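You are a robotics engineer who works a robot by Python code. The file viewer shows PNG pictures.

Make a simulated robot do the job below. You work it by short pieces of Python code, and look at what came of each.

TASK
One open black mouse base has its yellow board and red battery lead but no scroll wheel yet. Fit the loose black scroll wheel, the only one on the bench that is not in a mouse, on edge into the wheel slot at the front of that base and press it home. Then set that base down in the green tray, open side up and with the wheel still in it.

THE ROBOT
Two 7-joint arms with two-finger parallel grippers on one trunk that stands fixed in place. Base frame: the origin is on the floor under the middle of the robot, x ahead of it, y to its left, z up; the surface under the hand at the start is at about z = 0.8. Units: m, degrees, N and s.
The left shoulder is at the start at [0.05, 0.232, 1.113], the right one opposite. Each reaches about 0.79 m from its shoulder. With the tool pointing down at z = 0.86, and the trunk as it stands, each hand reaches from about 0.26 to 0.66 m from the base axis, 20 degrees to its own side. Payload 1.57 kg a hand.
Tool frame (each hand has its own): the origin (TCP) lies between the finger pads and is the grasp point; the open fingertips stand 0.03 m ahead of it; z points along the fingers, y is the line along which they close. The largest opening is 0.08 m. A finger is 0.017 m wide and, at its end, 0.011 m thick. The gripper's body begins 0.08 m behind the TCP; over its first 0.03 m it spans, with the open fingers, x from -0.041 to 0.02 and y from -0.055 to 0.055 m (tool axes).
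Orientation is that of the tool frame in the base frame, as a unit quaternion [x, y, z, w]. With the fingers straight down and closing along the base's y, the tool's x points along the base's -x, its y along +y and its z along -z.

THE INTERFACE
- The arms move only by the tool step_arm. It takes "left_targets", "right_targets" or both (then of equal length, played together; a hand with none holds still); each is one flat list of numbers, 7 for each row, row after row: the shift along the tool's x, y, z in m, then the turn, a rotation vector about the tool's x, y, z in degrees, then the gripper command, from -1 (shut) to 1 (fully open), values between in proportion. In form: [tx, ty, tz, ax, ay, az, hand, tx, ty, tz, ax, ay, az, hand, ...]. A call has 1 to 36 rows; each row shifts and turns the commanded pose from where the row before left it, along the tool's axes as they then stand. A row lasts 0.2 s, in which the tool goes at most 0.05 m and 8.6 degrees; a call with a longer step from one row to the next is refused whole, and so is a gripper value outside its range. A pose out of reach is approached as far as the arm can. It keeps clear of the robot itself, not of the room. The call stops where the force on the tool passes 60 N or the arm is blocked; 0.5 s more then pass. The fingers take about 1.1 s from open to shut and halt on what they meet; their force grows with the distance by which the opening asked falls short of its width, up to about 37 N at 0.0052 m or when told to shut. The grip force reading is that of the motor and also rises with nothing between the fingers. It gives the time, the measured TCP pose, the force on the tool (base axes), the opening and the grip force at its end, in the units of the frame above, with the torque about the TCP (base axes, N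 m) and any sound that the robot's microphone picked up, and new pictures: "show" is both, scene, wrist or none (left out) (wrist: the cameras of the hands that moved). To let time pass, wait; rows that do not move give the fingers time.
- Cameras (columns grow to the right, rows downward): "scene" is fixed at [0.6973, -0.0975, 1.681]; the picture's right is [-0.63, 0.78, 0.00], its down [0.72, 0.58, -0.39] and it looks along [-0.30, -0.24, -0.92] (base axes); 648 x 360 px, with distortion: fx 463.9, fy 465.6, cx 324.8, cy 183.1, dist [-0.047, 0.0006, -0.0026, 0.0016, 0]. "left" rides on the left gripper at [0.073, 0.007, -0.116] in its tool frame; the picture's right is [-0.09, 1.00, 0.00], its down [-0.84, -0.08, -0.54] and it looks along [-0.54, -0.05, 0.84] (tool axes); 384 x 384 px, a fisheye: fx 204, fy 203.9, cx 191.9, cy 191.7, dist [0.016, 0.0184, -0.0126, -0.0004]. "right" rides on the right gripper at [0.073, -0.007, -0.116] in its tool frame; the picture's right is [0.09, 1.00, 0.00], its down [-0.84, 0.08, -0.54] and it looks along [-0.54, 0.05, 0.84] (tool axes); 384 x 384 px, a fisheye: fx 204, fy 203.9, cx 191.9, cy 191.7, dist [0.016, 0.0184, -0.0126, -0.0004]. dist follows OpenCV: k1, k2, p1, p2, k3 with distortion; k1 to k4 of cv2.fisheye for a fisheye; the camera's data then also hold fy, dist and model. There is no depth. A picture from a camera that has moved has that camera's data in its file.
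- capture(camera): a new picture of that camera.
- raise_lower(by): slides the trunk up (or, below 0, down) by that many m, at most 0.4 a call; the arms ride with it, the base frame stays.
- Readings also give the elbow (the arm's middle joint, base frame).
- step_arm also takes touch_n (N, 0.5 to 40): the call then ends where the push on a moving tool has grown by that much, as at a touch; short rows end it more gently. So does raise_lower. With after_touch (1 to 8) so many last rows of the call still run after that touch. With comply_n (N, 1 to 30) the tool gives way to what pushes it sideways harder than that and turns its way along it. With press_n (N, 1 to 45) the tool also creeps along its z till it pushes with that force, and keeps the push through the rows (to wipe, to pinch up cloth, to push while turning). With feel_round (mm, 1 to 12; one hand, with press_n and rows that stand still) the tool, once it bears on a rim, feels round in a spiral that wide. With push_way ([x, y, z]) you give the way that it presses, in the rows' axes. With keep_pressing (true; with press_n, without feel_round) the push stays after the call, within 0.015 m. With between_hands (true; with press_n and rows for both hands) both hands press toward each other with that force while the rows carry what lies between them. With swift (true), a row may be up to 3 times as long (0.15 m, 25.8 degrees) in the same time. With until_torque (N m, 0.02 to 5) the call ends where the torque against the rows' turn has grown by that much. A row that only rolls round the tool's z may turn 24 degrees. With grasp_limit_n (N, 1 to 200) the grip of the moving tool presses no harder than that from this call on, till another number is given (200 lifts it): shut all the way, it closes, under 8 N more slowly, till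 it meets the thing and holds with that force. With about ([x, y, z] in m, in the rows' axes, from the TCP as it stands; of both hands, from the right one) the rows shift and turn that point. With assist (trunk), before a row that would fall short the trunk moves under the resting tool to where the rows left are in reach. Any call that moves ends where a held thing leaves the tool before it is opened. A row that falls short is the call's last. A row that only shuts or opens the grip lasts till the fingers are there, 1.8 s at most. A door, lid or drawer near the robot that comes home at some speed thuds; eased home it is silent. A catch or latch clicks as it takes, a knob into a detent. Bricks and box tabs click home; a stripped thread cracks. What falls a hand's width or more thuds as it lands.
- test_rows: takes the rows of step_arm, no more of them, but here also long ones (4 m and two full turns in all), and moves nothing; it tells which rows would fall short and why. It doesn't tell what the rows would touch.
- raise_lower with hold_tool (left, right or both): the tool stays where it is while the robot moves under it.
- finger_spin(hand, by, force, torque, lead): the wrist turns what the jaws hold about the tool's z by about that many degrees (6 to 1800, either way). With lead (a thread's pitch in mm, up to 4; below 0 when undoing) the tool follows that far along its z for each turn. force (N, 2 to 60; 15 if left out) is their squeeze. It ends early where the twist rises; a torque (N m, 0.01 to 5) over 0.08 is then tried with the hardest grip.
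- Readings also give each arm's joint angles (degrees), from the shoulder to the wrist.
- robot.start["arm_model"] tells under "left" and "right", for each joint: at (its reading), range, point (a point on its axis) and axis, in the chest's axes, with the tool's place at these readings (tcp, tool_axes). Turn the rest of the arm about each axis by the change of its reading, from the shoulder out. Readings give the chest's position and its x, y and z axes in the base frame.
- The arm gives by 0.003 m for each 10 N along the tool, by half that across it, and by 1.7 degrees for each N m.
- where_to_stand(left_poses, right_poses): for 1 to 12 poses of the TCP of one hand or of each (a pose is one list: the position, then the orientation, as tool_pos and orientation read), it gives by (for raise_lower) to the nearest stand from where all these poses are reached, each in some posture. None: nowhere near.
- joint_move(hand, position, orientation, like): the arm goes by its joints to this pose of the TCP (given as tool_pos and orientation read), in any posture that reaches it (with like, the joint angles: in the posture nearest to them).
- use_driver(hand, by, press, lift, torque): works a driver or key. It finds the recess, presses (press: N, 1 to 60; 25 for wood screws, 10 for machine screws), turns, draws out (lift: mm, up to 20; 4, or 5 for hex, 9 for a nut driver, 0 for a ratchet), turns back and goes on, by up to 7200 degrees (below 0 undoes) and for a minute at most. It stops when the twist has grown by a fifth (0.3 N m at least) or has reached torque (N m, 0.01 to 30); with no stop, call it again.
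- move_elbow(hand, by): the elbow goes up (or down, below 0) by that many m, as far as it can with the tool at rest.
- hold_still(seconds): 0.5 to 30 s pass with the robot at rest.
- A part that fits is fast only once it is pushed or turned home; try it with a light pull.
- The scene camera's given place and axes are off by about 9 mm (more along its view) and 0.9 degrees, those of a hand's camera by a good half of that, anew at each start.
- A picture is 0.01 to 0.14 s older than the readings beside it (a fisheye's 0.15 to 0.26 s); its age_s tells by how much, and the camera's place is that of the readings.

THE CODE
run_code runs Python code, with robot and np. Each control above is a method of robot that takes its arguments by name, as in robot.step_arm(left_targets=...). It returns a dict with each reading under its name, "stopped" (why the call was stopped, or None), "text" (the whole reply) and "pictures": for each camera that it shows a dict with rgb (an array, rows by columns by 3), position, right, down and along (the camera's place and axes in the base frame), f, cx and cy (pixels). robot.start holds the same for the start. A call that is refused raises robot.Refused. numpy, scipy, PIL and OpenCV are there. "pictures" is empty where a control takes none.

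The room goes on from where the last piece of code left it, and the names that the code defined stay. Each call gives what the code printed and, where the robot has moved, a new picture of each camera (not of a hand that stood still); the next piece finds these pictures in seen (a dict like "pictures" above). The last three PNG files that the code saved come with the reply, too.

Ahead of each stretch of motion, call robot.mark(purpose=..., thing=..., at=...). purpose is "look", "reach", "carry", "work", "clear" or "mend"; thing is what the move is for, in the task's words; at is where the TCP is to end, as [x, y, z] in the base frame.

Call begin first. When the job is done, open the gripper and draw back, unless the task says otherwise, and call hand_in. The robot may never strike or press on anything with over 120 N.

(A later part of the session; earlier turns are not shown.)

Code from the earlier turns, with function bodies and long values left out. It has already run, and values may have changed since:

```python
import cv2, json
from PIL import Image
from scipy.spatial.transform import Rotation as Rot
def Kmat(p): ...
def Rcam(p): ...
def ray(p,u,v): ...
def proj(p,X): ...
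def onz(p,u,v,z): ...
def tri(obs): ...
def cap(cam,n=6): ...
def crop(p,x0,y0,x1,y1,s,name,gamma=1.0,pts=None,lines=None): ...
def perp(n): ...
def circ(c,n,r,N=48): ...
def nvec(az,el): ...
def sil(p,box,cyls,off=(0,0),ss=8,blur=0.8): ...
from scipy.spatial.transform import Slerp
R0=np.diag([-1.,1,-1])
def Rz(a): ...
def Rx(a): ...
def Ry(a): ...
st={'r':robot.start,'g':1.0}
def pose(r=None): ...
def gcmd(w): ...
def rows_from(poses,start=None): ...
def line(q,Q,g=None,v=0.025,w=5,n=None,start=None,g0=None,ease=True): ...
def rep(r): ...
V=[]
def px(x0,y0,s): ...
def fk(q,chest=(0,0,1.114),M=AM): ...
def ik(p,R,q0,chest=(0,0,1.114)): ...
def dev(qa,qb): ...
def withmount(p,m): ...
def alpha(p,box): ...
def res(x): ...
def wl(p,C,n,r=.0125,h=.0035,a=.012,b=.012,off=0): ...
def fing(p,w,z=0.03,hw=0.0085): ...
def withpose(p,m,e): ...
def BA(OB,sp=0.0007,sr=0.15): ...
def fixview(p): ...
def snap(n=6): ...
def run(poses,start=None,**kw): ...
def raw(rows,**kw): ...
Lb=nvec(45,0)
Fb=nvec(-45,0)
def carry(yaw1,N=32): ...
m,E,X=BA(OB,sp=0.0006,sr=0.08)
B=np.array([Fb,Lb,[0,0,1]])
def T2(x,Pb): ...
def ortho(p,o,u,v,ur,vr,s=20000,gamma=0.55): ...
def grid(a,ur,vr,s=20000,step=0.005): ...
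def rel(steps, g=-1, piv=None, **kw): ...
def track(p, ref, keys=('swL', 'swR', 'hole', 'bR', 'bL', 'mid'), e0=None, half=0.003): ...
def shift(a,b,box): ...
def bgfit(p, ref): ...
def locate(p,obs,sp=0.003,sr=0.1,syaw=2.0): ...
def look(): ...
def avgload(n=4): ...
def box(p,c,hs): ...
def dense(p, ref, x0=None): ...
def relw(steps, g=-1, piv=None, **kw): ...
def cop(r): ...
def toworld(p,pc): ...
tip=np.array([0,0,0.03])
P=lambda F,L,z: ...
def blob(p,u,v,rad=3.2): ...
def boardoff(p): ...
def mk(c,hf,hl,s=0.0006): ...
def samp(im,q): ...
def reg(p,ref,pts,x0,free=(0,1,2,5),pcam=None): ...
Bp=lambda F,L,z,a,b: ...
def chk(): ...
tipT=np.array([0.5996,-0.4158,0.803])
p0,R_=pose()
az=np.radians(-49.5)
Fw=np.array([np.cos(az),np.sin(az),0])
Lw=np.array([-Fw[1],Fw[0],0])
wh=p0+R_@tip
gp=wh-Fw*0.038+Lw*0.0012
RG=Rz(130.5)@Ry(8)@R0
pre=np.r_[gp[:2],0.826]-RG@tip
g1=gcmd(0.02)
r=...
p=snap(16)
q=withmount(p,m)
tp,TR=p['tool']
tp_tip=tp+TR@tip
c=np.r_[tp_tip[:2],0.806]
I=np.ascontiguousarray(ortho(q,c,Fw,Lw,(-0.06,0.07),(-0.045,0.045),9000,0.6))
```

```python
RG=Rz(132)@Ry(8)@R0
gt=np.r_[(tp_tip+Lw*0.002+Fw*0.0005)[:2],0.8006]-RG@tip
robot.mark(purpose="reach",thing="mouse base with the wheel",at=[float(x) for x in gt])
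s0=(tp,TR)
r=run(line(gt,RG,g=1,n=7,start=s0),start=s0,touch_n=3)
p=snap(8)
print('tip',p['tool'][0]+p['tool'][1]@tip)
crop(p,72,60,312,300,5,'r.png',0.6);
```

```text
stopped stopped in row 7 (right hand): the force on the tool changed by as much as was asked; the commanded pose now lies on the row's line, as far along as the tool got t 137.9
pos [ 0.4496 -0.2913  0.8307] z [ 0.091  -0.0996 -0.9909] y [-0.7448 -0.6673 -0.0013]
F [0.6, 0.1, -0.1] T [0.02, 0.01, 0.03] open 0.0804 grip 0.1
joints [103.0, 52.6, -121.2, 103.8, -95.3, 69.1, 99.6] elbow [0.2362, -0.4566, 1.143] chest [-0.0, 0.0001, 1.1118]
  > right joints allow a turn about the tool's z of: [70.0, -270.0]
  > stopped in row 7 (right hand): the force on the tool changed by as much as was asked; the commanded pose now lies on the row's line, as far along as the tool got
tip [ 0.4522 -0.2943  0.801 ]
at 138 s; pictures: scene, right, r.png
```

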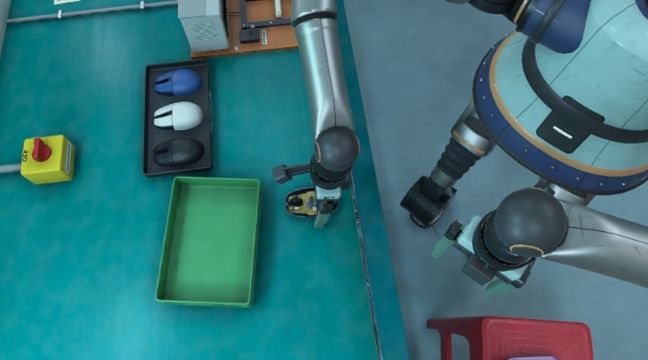

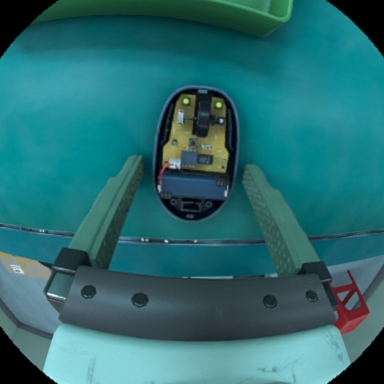

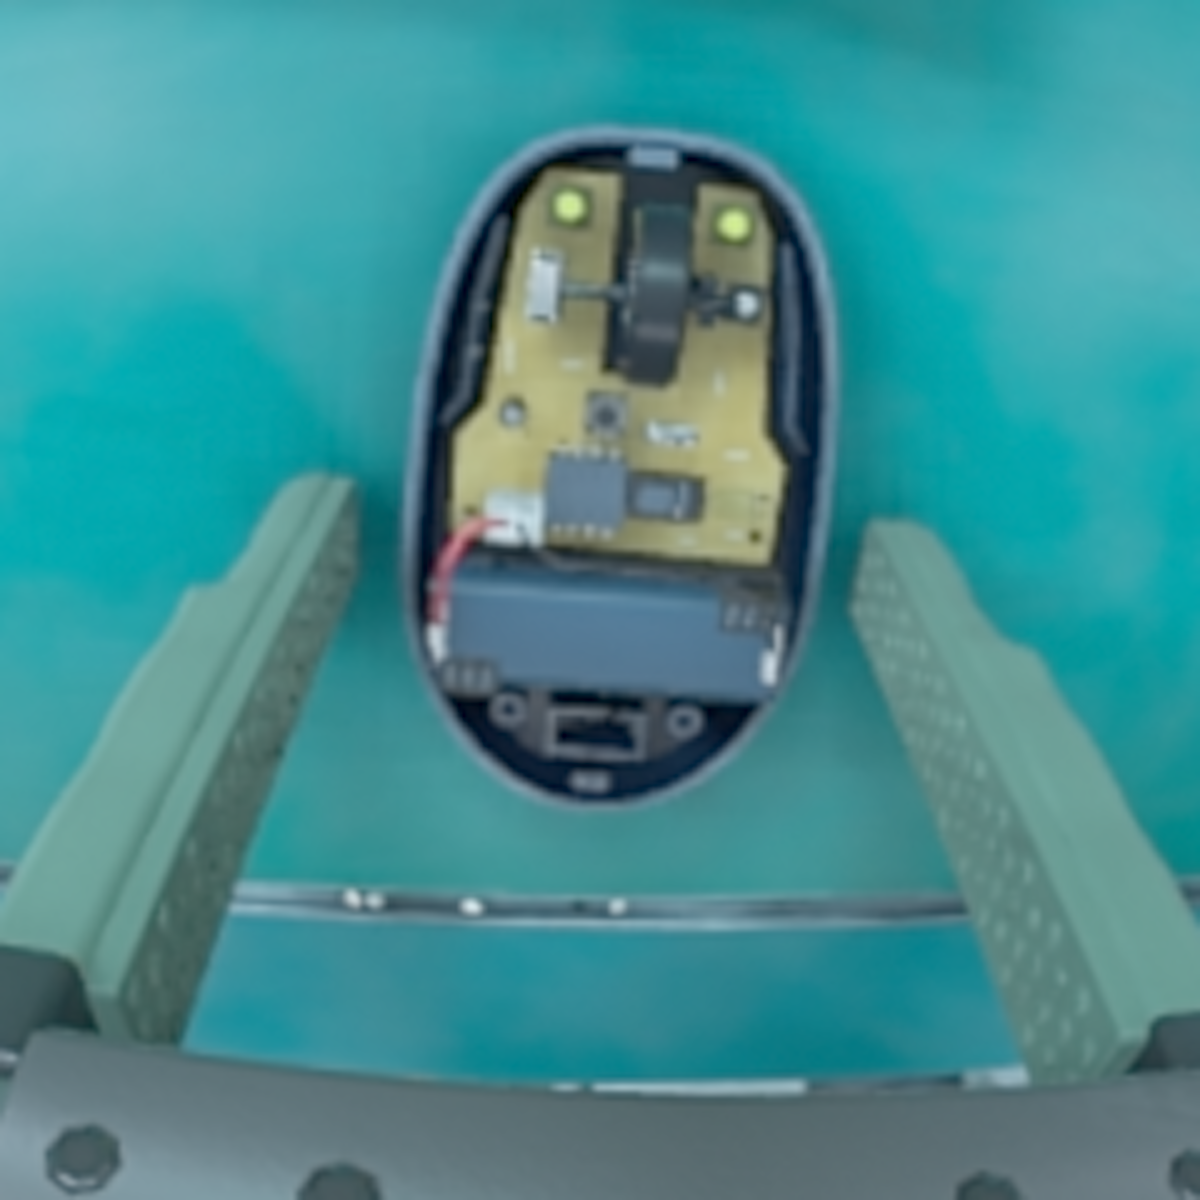

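```python
r=raw([[0,0.0005,-0.0003,0,0,0,gcmd(0.072)],[0,0,0,0,0,0,-1],[0,0,0,0,0,0,-1]],grasp_limit_n=16)
print(r.get('right_mean force'))
p=snap(8); G0=p
crop(p,72,60,312,300,5,'r.png',0.6);
```

```text
stopped None t 139.4
pos [ 0.4486 -0.2912  0.8312] z [ 0.0929 -0.1004 -0.9906] y [-0.7435 -0.6687 -0.002 ]
F [0.2, -0.6, 0.4] T [-0.02, 0.01, 0.02] open 0.063 grip 14.2
joints [103.0, 52.7, -121.3, 104.0, -95.4, 69.1, 99.7] elbow [0.2381, -0.4552, 1.1434] chest [-0.0, 0.0001, 1.1119]
  > right joints allow a turn about the tool's z of: [70.0, -270.0]
[0.45, 0.67, 0.03]
at 139 s; pictures: scene, right, r.png
```

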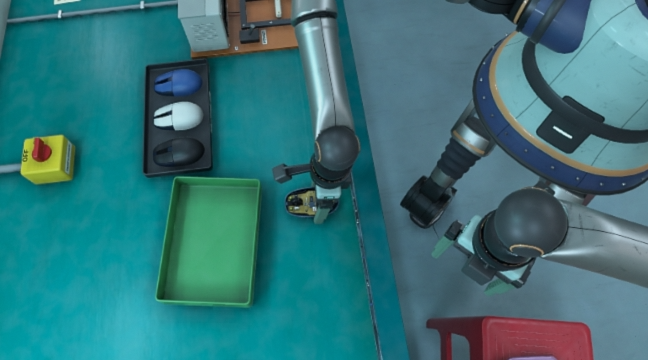

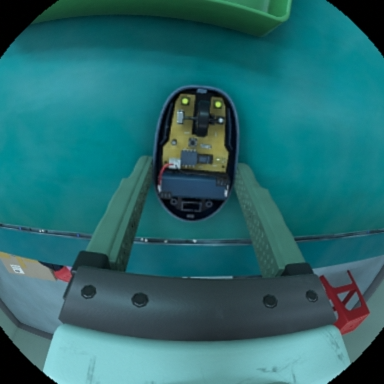

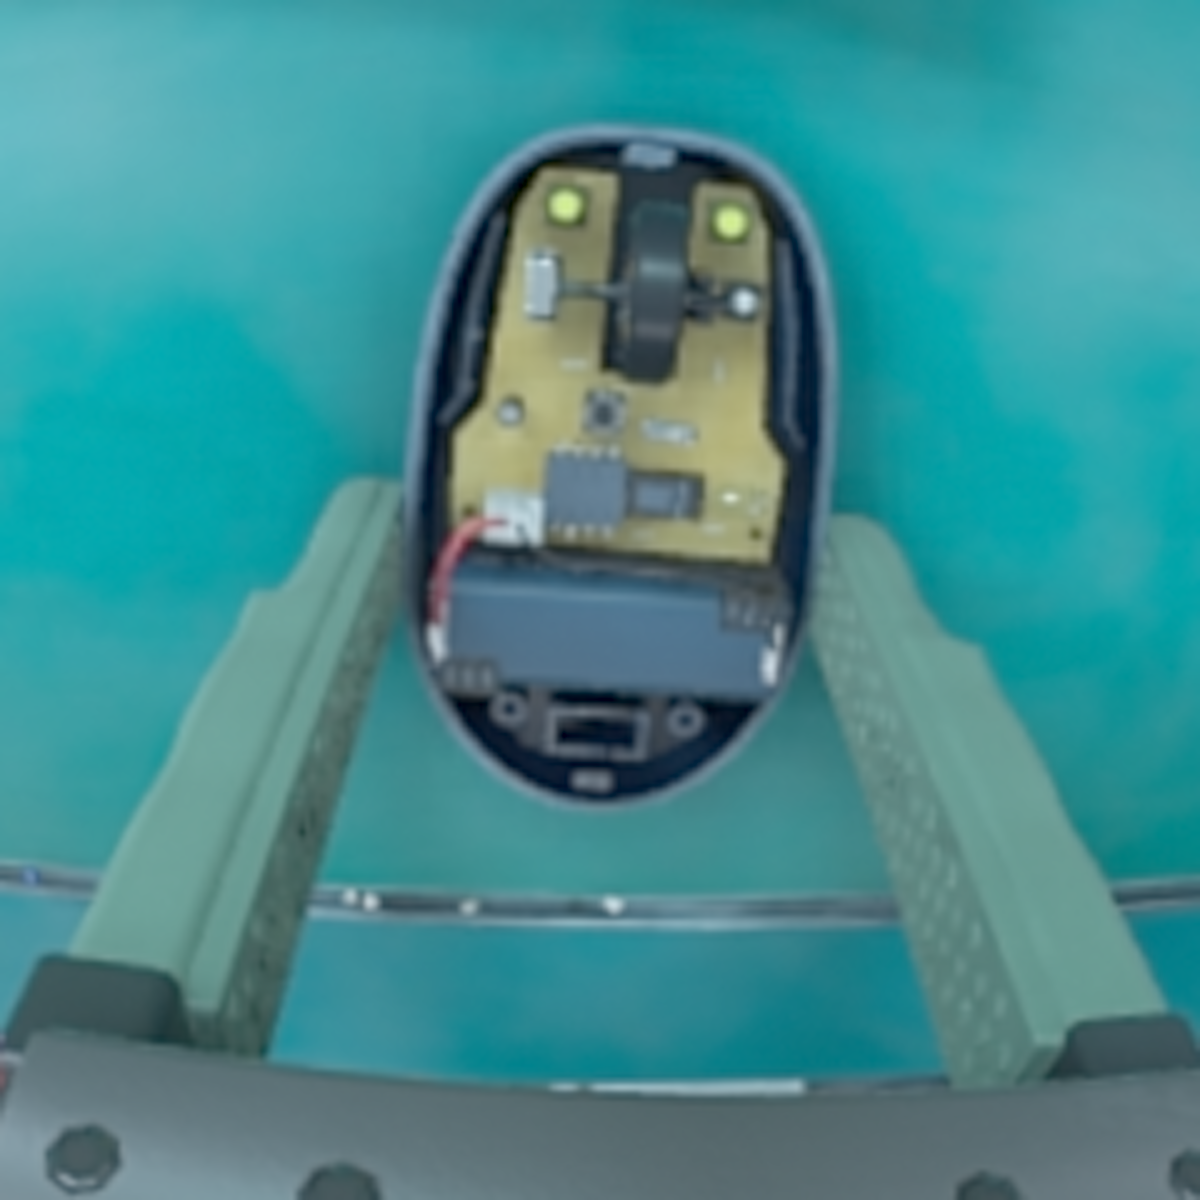

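```python
s0=p['tool']; z_pick=s0[0][2]
RT=Rz(127)@Ry(8)@R0
tipT=np.r_[np.array([0.494,-0.405])+0.080*np.array([0.8,0.6])+0.075*np.array([0.6,-0.8]),0.8035]
T=tipT-RT@tip
up=s0[0]+[0,0,0.02]
print(robot.test_rows(right_targets=rows_from([(s0[0]+[0,0,0.07],s0[1],-1),(T+[0,0,0.068],RT,-1),(T-[0,0,0.002],RT,-1)],s0))['text'])
robot.mark(purpose="carry",thing="mouse base with the wheel",at=[float(x) for x in T])
r=run(line(up,s0[1],g=-1,n=4,start=s0),start=s0)
p=snap(8)
print('nose',shift(G0,p,(180,86,225,110)),'rear',shift(G0,p,(170,195,215,220)))
a=crop(G0,140,75,255,230,5,'a.png',0.6);b=crop(p,140,75,255,230,5,'a.png',0.6);Image.fromarray(np.hstack([a,b])).save('a.png')
```

```text
every row is in reach
stopped None t 140.6
pos [ 0.4477 -0.291   0.8518] z [ 0.0929 -0.1004 -0.9906] y [-0.7435 -0.6687 -0.002 ]
F [0.8, -0.2, -1.2] T [0.0, -0.05, -0.02] open 0.063 grip 14.4
joints [105.2, 53.4, -120.0, 105.1, -93.7, 71.8, 99.3] elbow [0.2362, -0.4576, 1.1508] chest [-0.0, 0.0001, 1.1119]
  > right joints allow a turn about the tool's z of: [70.0, -270.0]
nose [-0.0261  0.0102] rear [-0.0322 -0.0189]
at 141 s; pictures: scene, right, a.png
```

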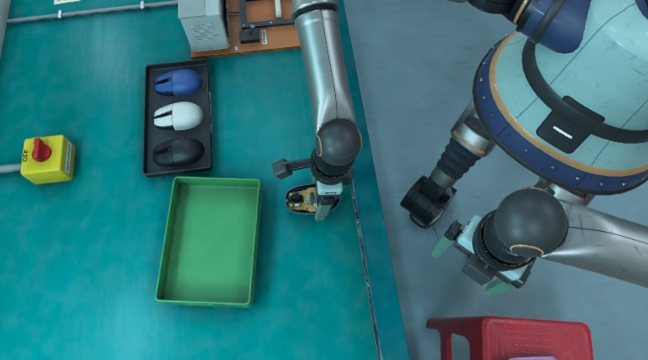

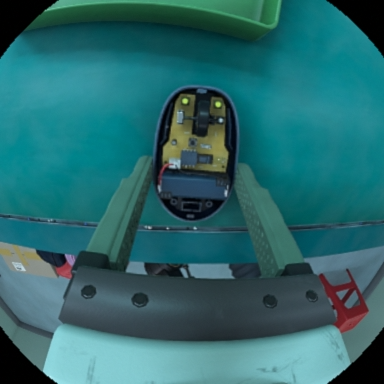

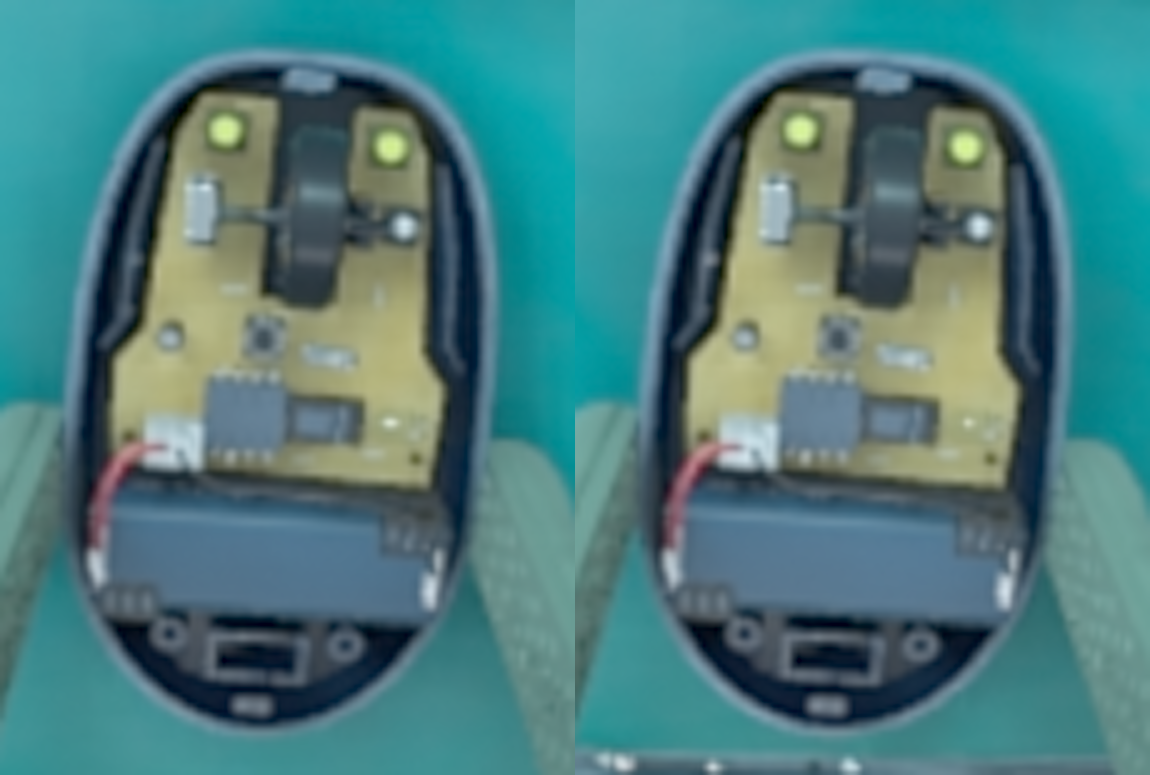

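```python
s0=p['tool']; A=s0[0]; E_=np.r_[T[:2],z_pick+0.050]
c1=A+np.array([0,0,0.075])+0.12*np.r_[(E_-A)[:2],0]; c2=E_+np.array([0,0,0.028])-0.12*np.r_[(E_-A)[:2],0]
sl=Slerp([0,1],Rot.from_matrix([s0[1],RT])); ps=[]; n=14
for i in range(1,n+1):
    t=i/n; u=0.5*t+0.5*(3*t*t-2*t**3)
    q=(1-u)**3*A+3*(1-u)**2*u*c1+3*(1-u)*u*u*c2+u**3*E_
    ps.append((q,sl(min(u,1)).as_matrix(),-1))
    d=(q[:2]+0.004*np.array([.6,-.8])-[0.494,-0.405])@np.array([.6,-.8])
    clear=0.798+q[2]-z_pick-0.84
    if -0.068<d<0.055: assert clear>0.018,(i,d,clear)
r=run(ps,start=s0)
p=snap(8)
print('nose',shift(G0,p,(180,90,215,110)))
q=withmount(p,m); tp,TR=p['tool']; c=tp+TR@tip
Ft=np.array([.6,-.8,0]);Lt=np.array([.8,.6,0])
th=np.linspace(0,2*np.pi,50)
out=np.array([np.r_[c[:2],0.801]+Ft*(0.007+0.055*np.cos(a))+Lt*0.032*np.sin(a) for a in th])
C0=np.array([0.494,-0.405,0.84]); rim=[C0,C0+Lt*.24,C0+Lt*.24+Ft*.168,C0+Ft*.168,C0]
rim=np.concatenate([np.linspace(a,b,20) for a,b in zip(rim[:-1],rim[1:])])
crop(q,0,0,384,384,3,'r.png',0.8,lines=[(proj(q,out),(255,0,0)),(proj(q,rim),(255,255,0))]);
```

```text
stopped None t 143.9
pos [ 0.6019 -0.4164  0.8804] z [ 0.0857 -0.1142 -0.9898] y [-0.8 -0.6  0. ]
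F [-0.2, -0.2, 0.2] T [0.01, 0.0, 0.01] open 0.063 grip 14.0
joints [95.0, 35.1, -111.6, 40.2, -79.9, 76.8, 57.4] elbow [0.3034, -0.3848, 1.1274] chest [-0.0001, 0.0001, 1.1119]
  > right joints allow a turn about the tool's z of: [110.0, -230.0]
nose [-0.0257 -0.0492]
at 144 s; pictures: scene, right, r.png
```

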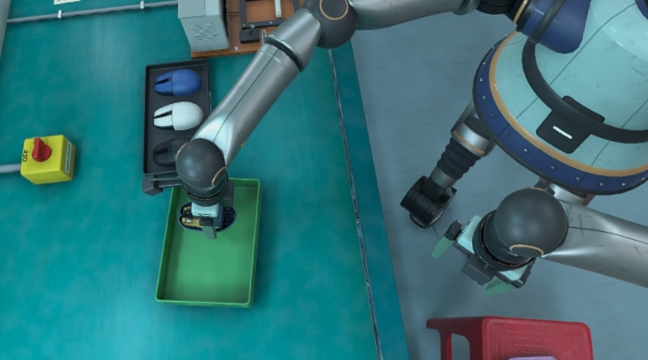

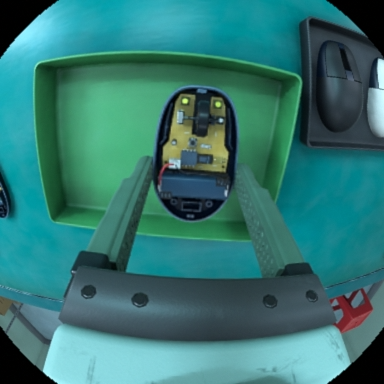

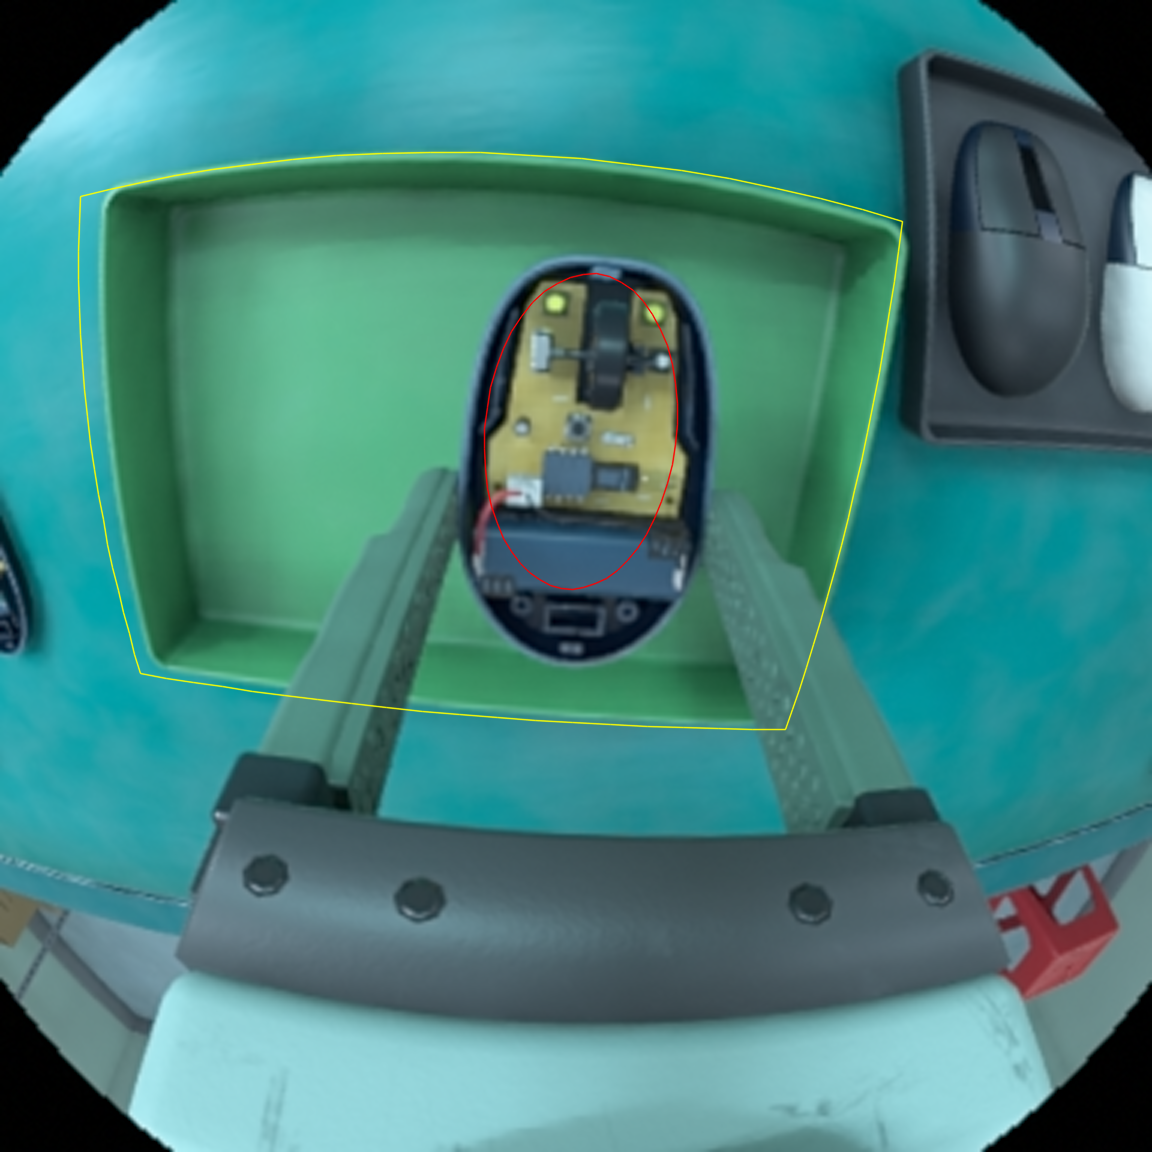

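```python
s0=p['tool']
mid=np.r_[s0[0][:2],z_pick+0.008]
ps=line(mid,RT,g=-1,n=6,start=s0,ease=False)+line(np.r_[mid[:2],z_pick-0.002],RT,g=-1,n=10,start=(mid,RT),ease=False)
r=run(ps,start=s0,touch_n=2.5)
p=snap(8)
print('dz vs pick',p['tool'][0][2]-z_pick,'nose',shift(G0,p,(180,90,215,110)))
```

```text
stopped stopped in row 13 (right hand): the force on the tool changed by as much as was asked; the commanded pose now lies on the row's line, as far along as the tool got t 147.5
pos [ 0.6022 -0.4162  0.8352] z [ 0.0824 -0.1123 -0.9903] y [-0.7974 -0.6035  0.0021]
F [0.8, -1.3, 0.6] T [-0.02, 0.0, -0.02] open 0.063 grip 14.3
joints [89.3, 33.6, -111.0, 36.6, -79.6, 72.5, 55.7] elbow [0.3072, -0.3798, 1.1027] chest [-0.0, 0.0001, 1.1118]
  > right joints allow a turn about the tool's z of: [110.0, -220.0]
  > stopped in row 13 (right hand): the force on the tool changed by as much as was asked; the commanded pose now lies on the row's line, as far along as the tool got
dz vs pick 0.003898611659865825 nose [-0.005  -0.0629]
at 148 s; pictures: scene, right
```

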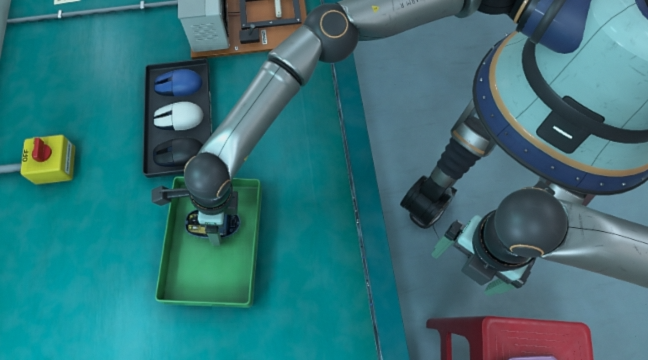

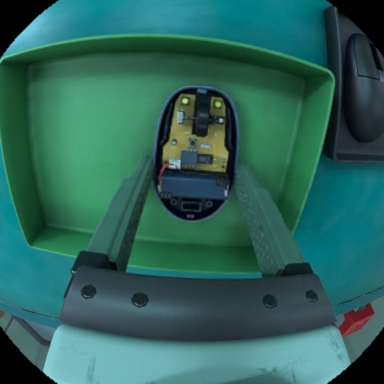

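```python
s0=p['tool']; G1=p
end=s0[0]+np.array([-0.03,0.025,0.115])
robot.mark(purpose="clear",thing="mouse base in the green tray",at=[float(x) for x in end])
r=raw([[0,0,0,0,0,0,1]])
p=snap(12); G2=p
print('nose',shift(G1,p,(180,90,215,110)),'rear',shift(G1,p,(175,195,210,215)),'wheel',shift(G1,p,(196,104,212,136)))
crop(p,140,75,255,230,7,'a.png',0.55)
if 'pop' not in r['text'].lower() and r['right_opening']>0.077:
    s0=p['tool']; A=s0[0]; ps=[]; n=8
    for i in range(1,n+1):
        t=i/n; u=3*t*t-2*t**3
        ps.append(((1-u)**2*A+2*u*(1-u)*(A+[0,0,0.08])+u*u*end,s0[1],1))
    r=run(ps,start=s0)
    p=snap(12); crop(p,92,60,292,260,5,'r.png',0.6)
    s=cap('scene',8); crop(s,120,130,330,320,5,'s.png',0.8)
```

```text
stopped None t 148.3
pos [ 0.6021 -0.4162  0.8353] z [ 0.0824 -0.1123 -0.9903] y [-0.7974 -0.6035  0.0021]
F [-0.5, -0.1, 1.3] T [0.02, 0.02, 0.04] open 0.08 grip 0.0
joints [89.3, 33.6, -111.0, 36.6, -79.6, 72.5, 55.8] elbow [0.3029, -0.3771, 1.1011] chest [-0.0, 0.0001, 1.1119]
  > right joints allow a turn about the tool's z of: [110.0, -220.0]
nose [-0.1365 -0.0506] rear [-0.1852 -0.0782] wheel [-0.1651 -0.1335]
stopped None t 150.3
pos [ 0.5723 -0.3906  0.9506] z [ 0.0824 -0.1123 -0.9903] y [-0.7974 -0.6035  0.0021]
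F [0.7, 0.2, 0.1] T [-0.01, 0.04, 0.02] open 0.08 grip 0.1
joints [105.5, 42.5, -110.8, 59.0, -82.4, 84.3, 67.4] elbow [0.2755, -0.4159, 1.1668] chest [-0.0001, 0.0001, 1.1119]
  > right joints allow a turn about the tool's z of: [100.0, -240.0]
at 150 s; pictures: scene, right, a.png, r.png, s.png
```

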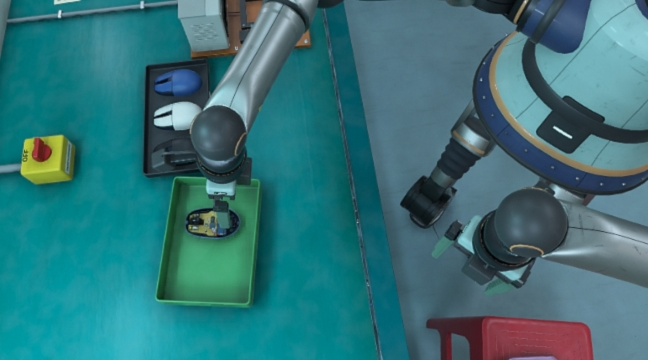

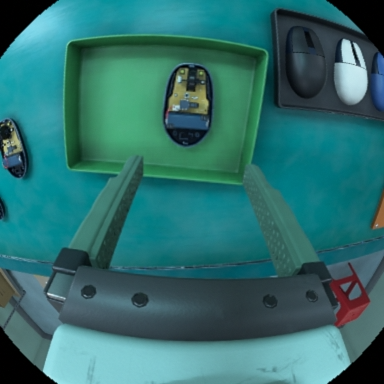

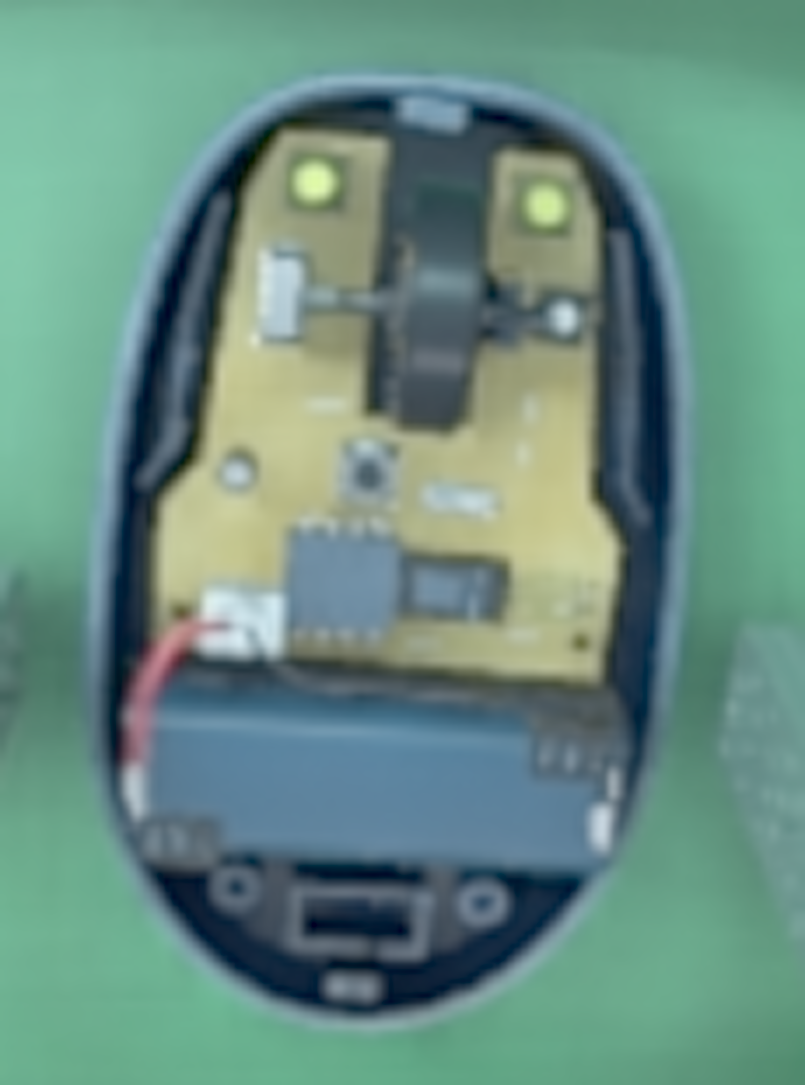

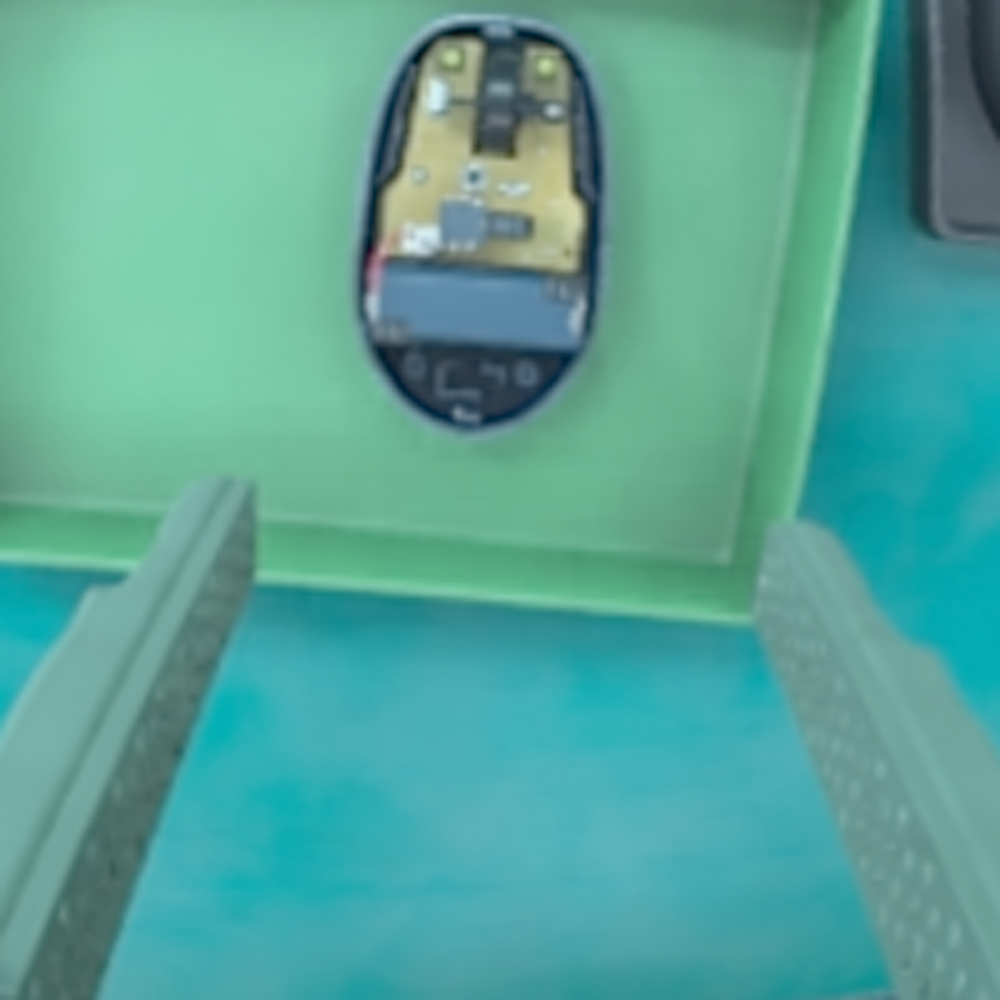

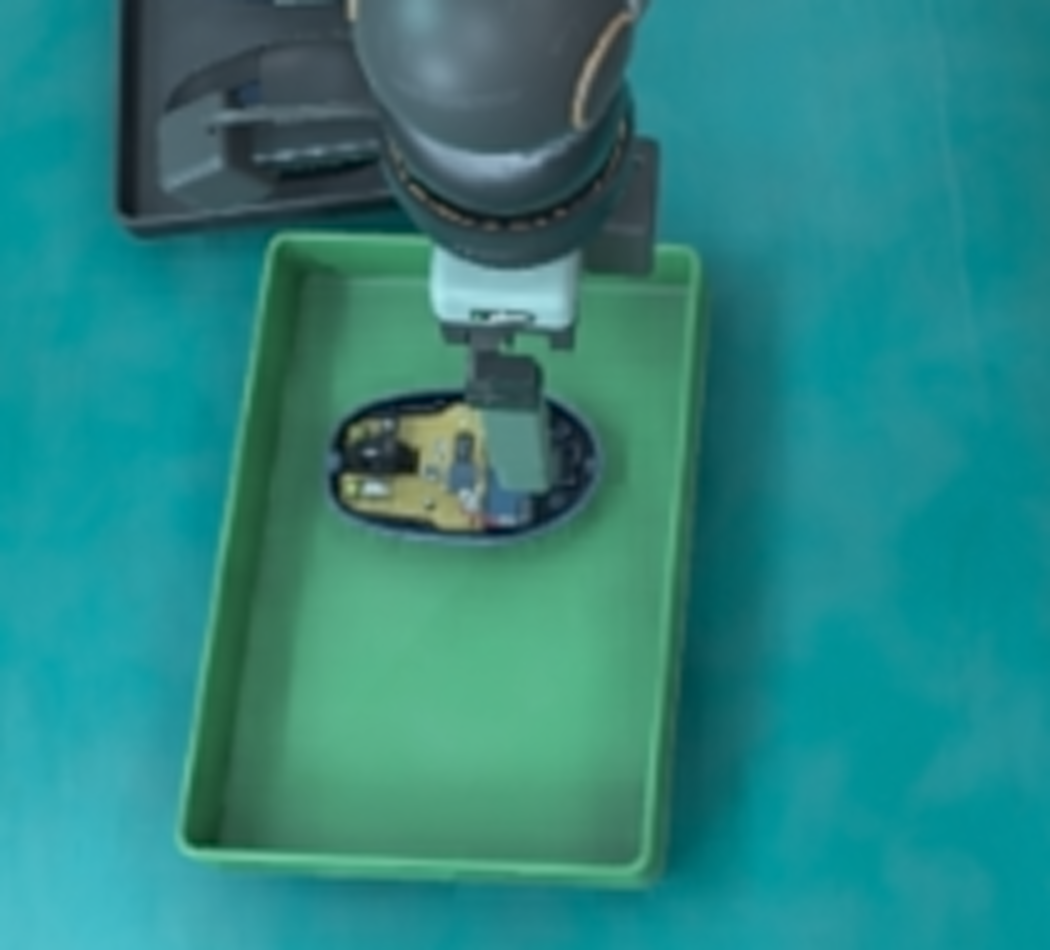

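Request:
hand_in()

```text
Handed in.
```

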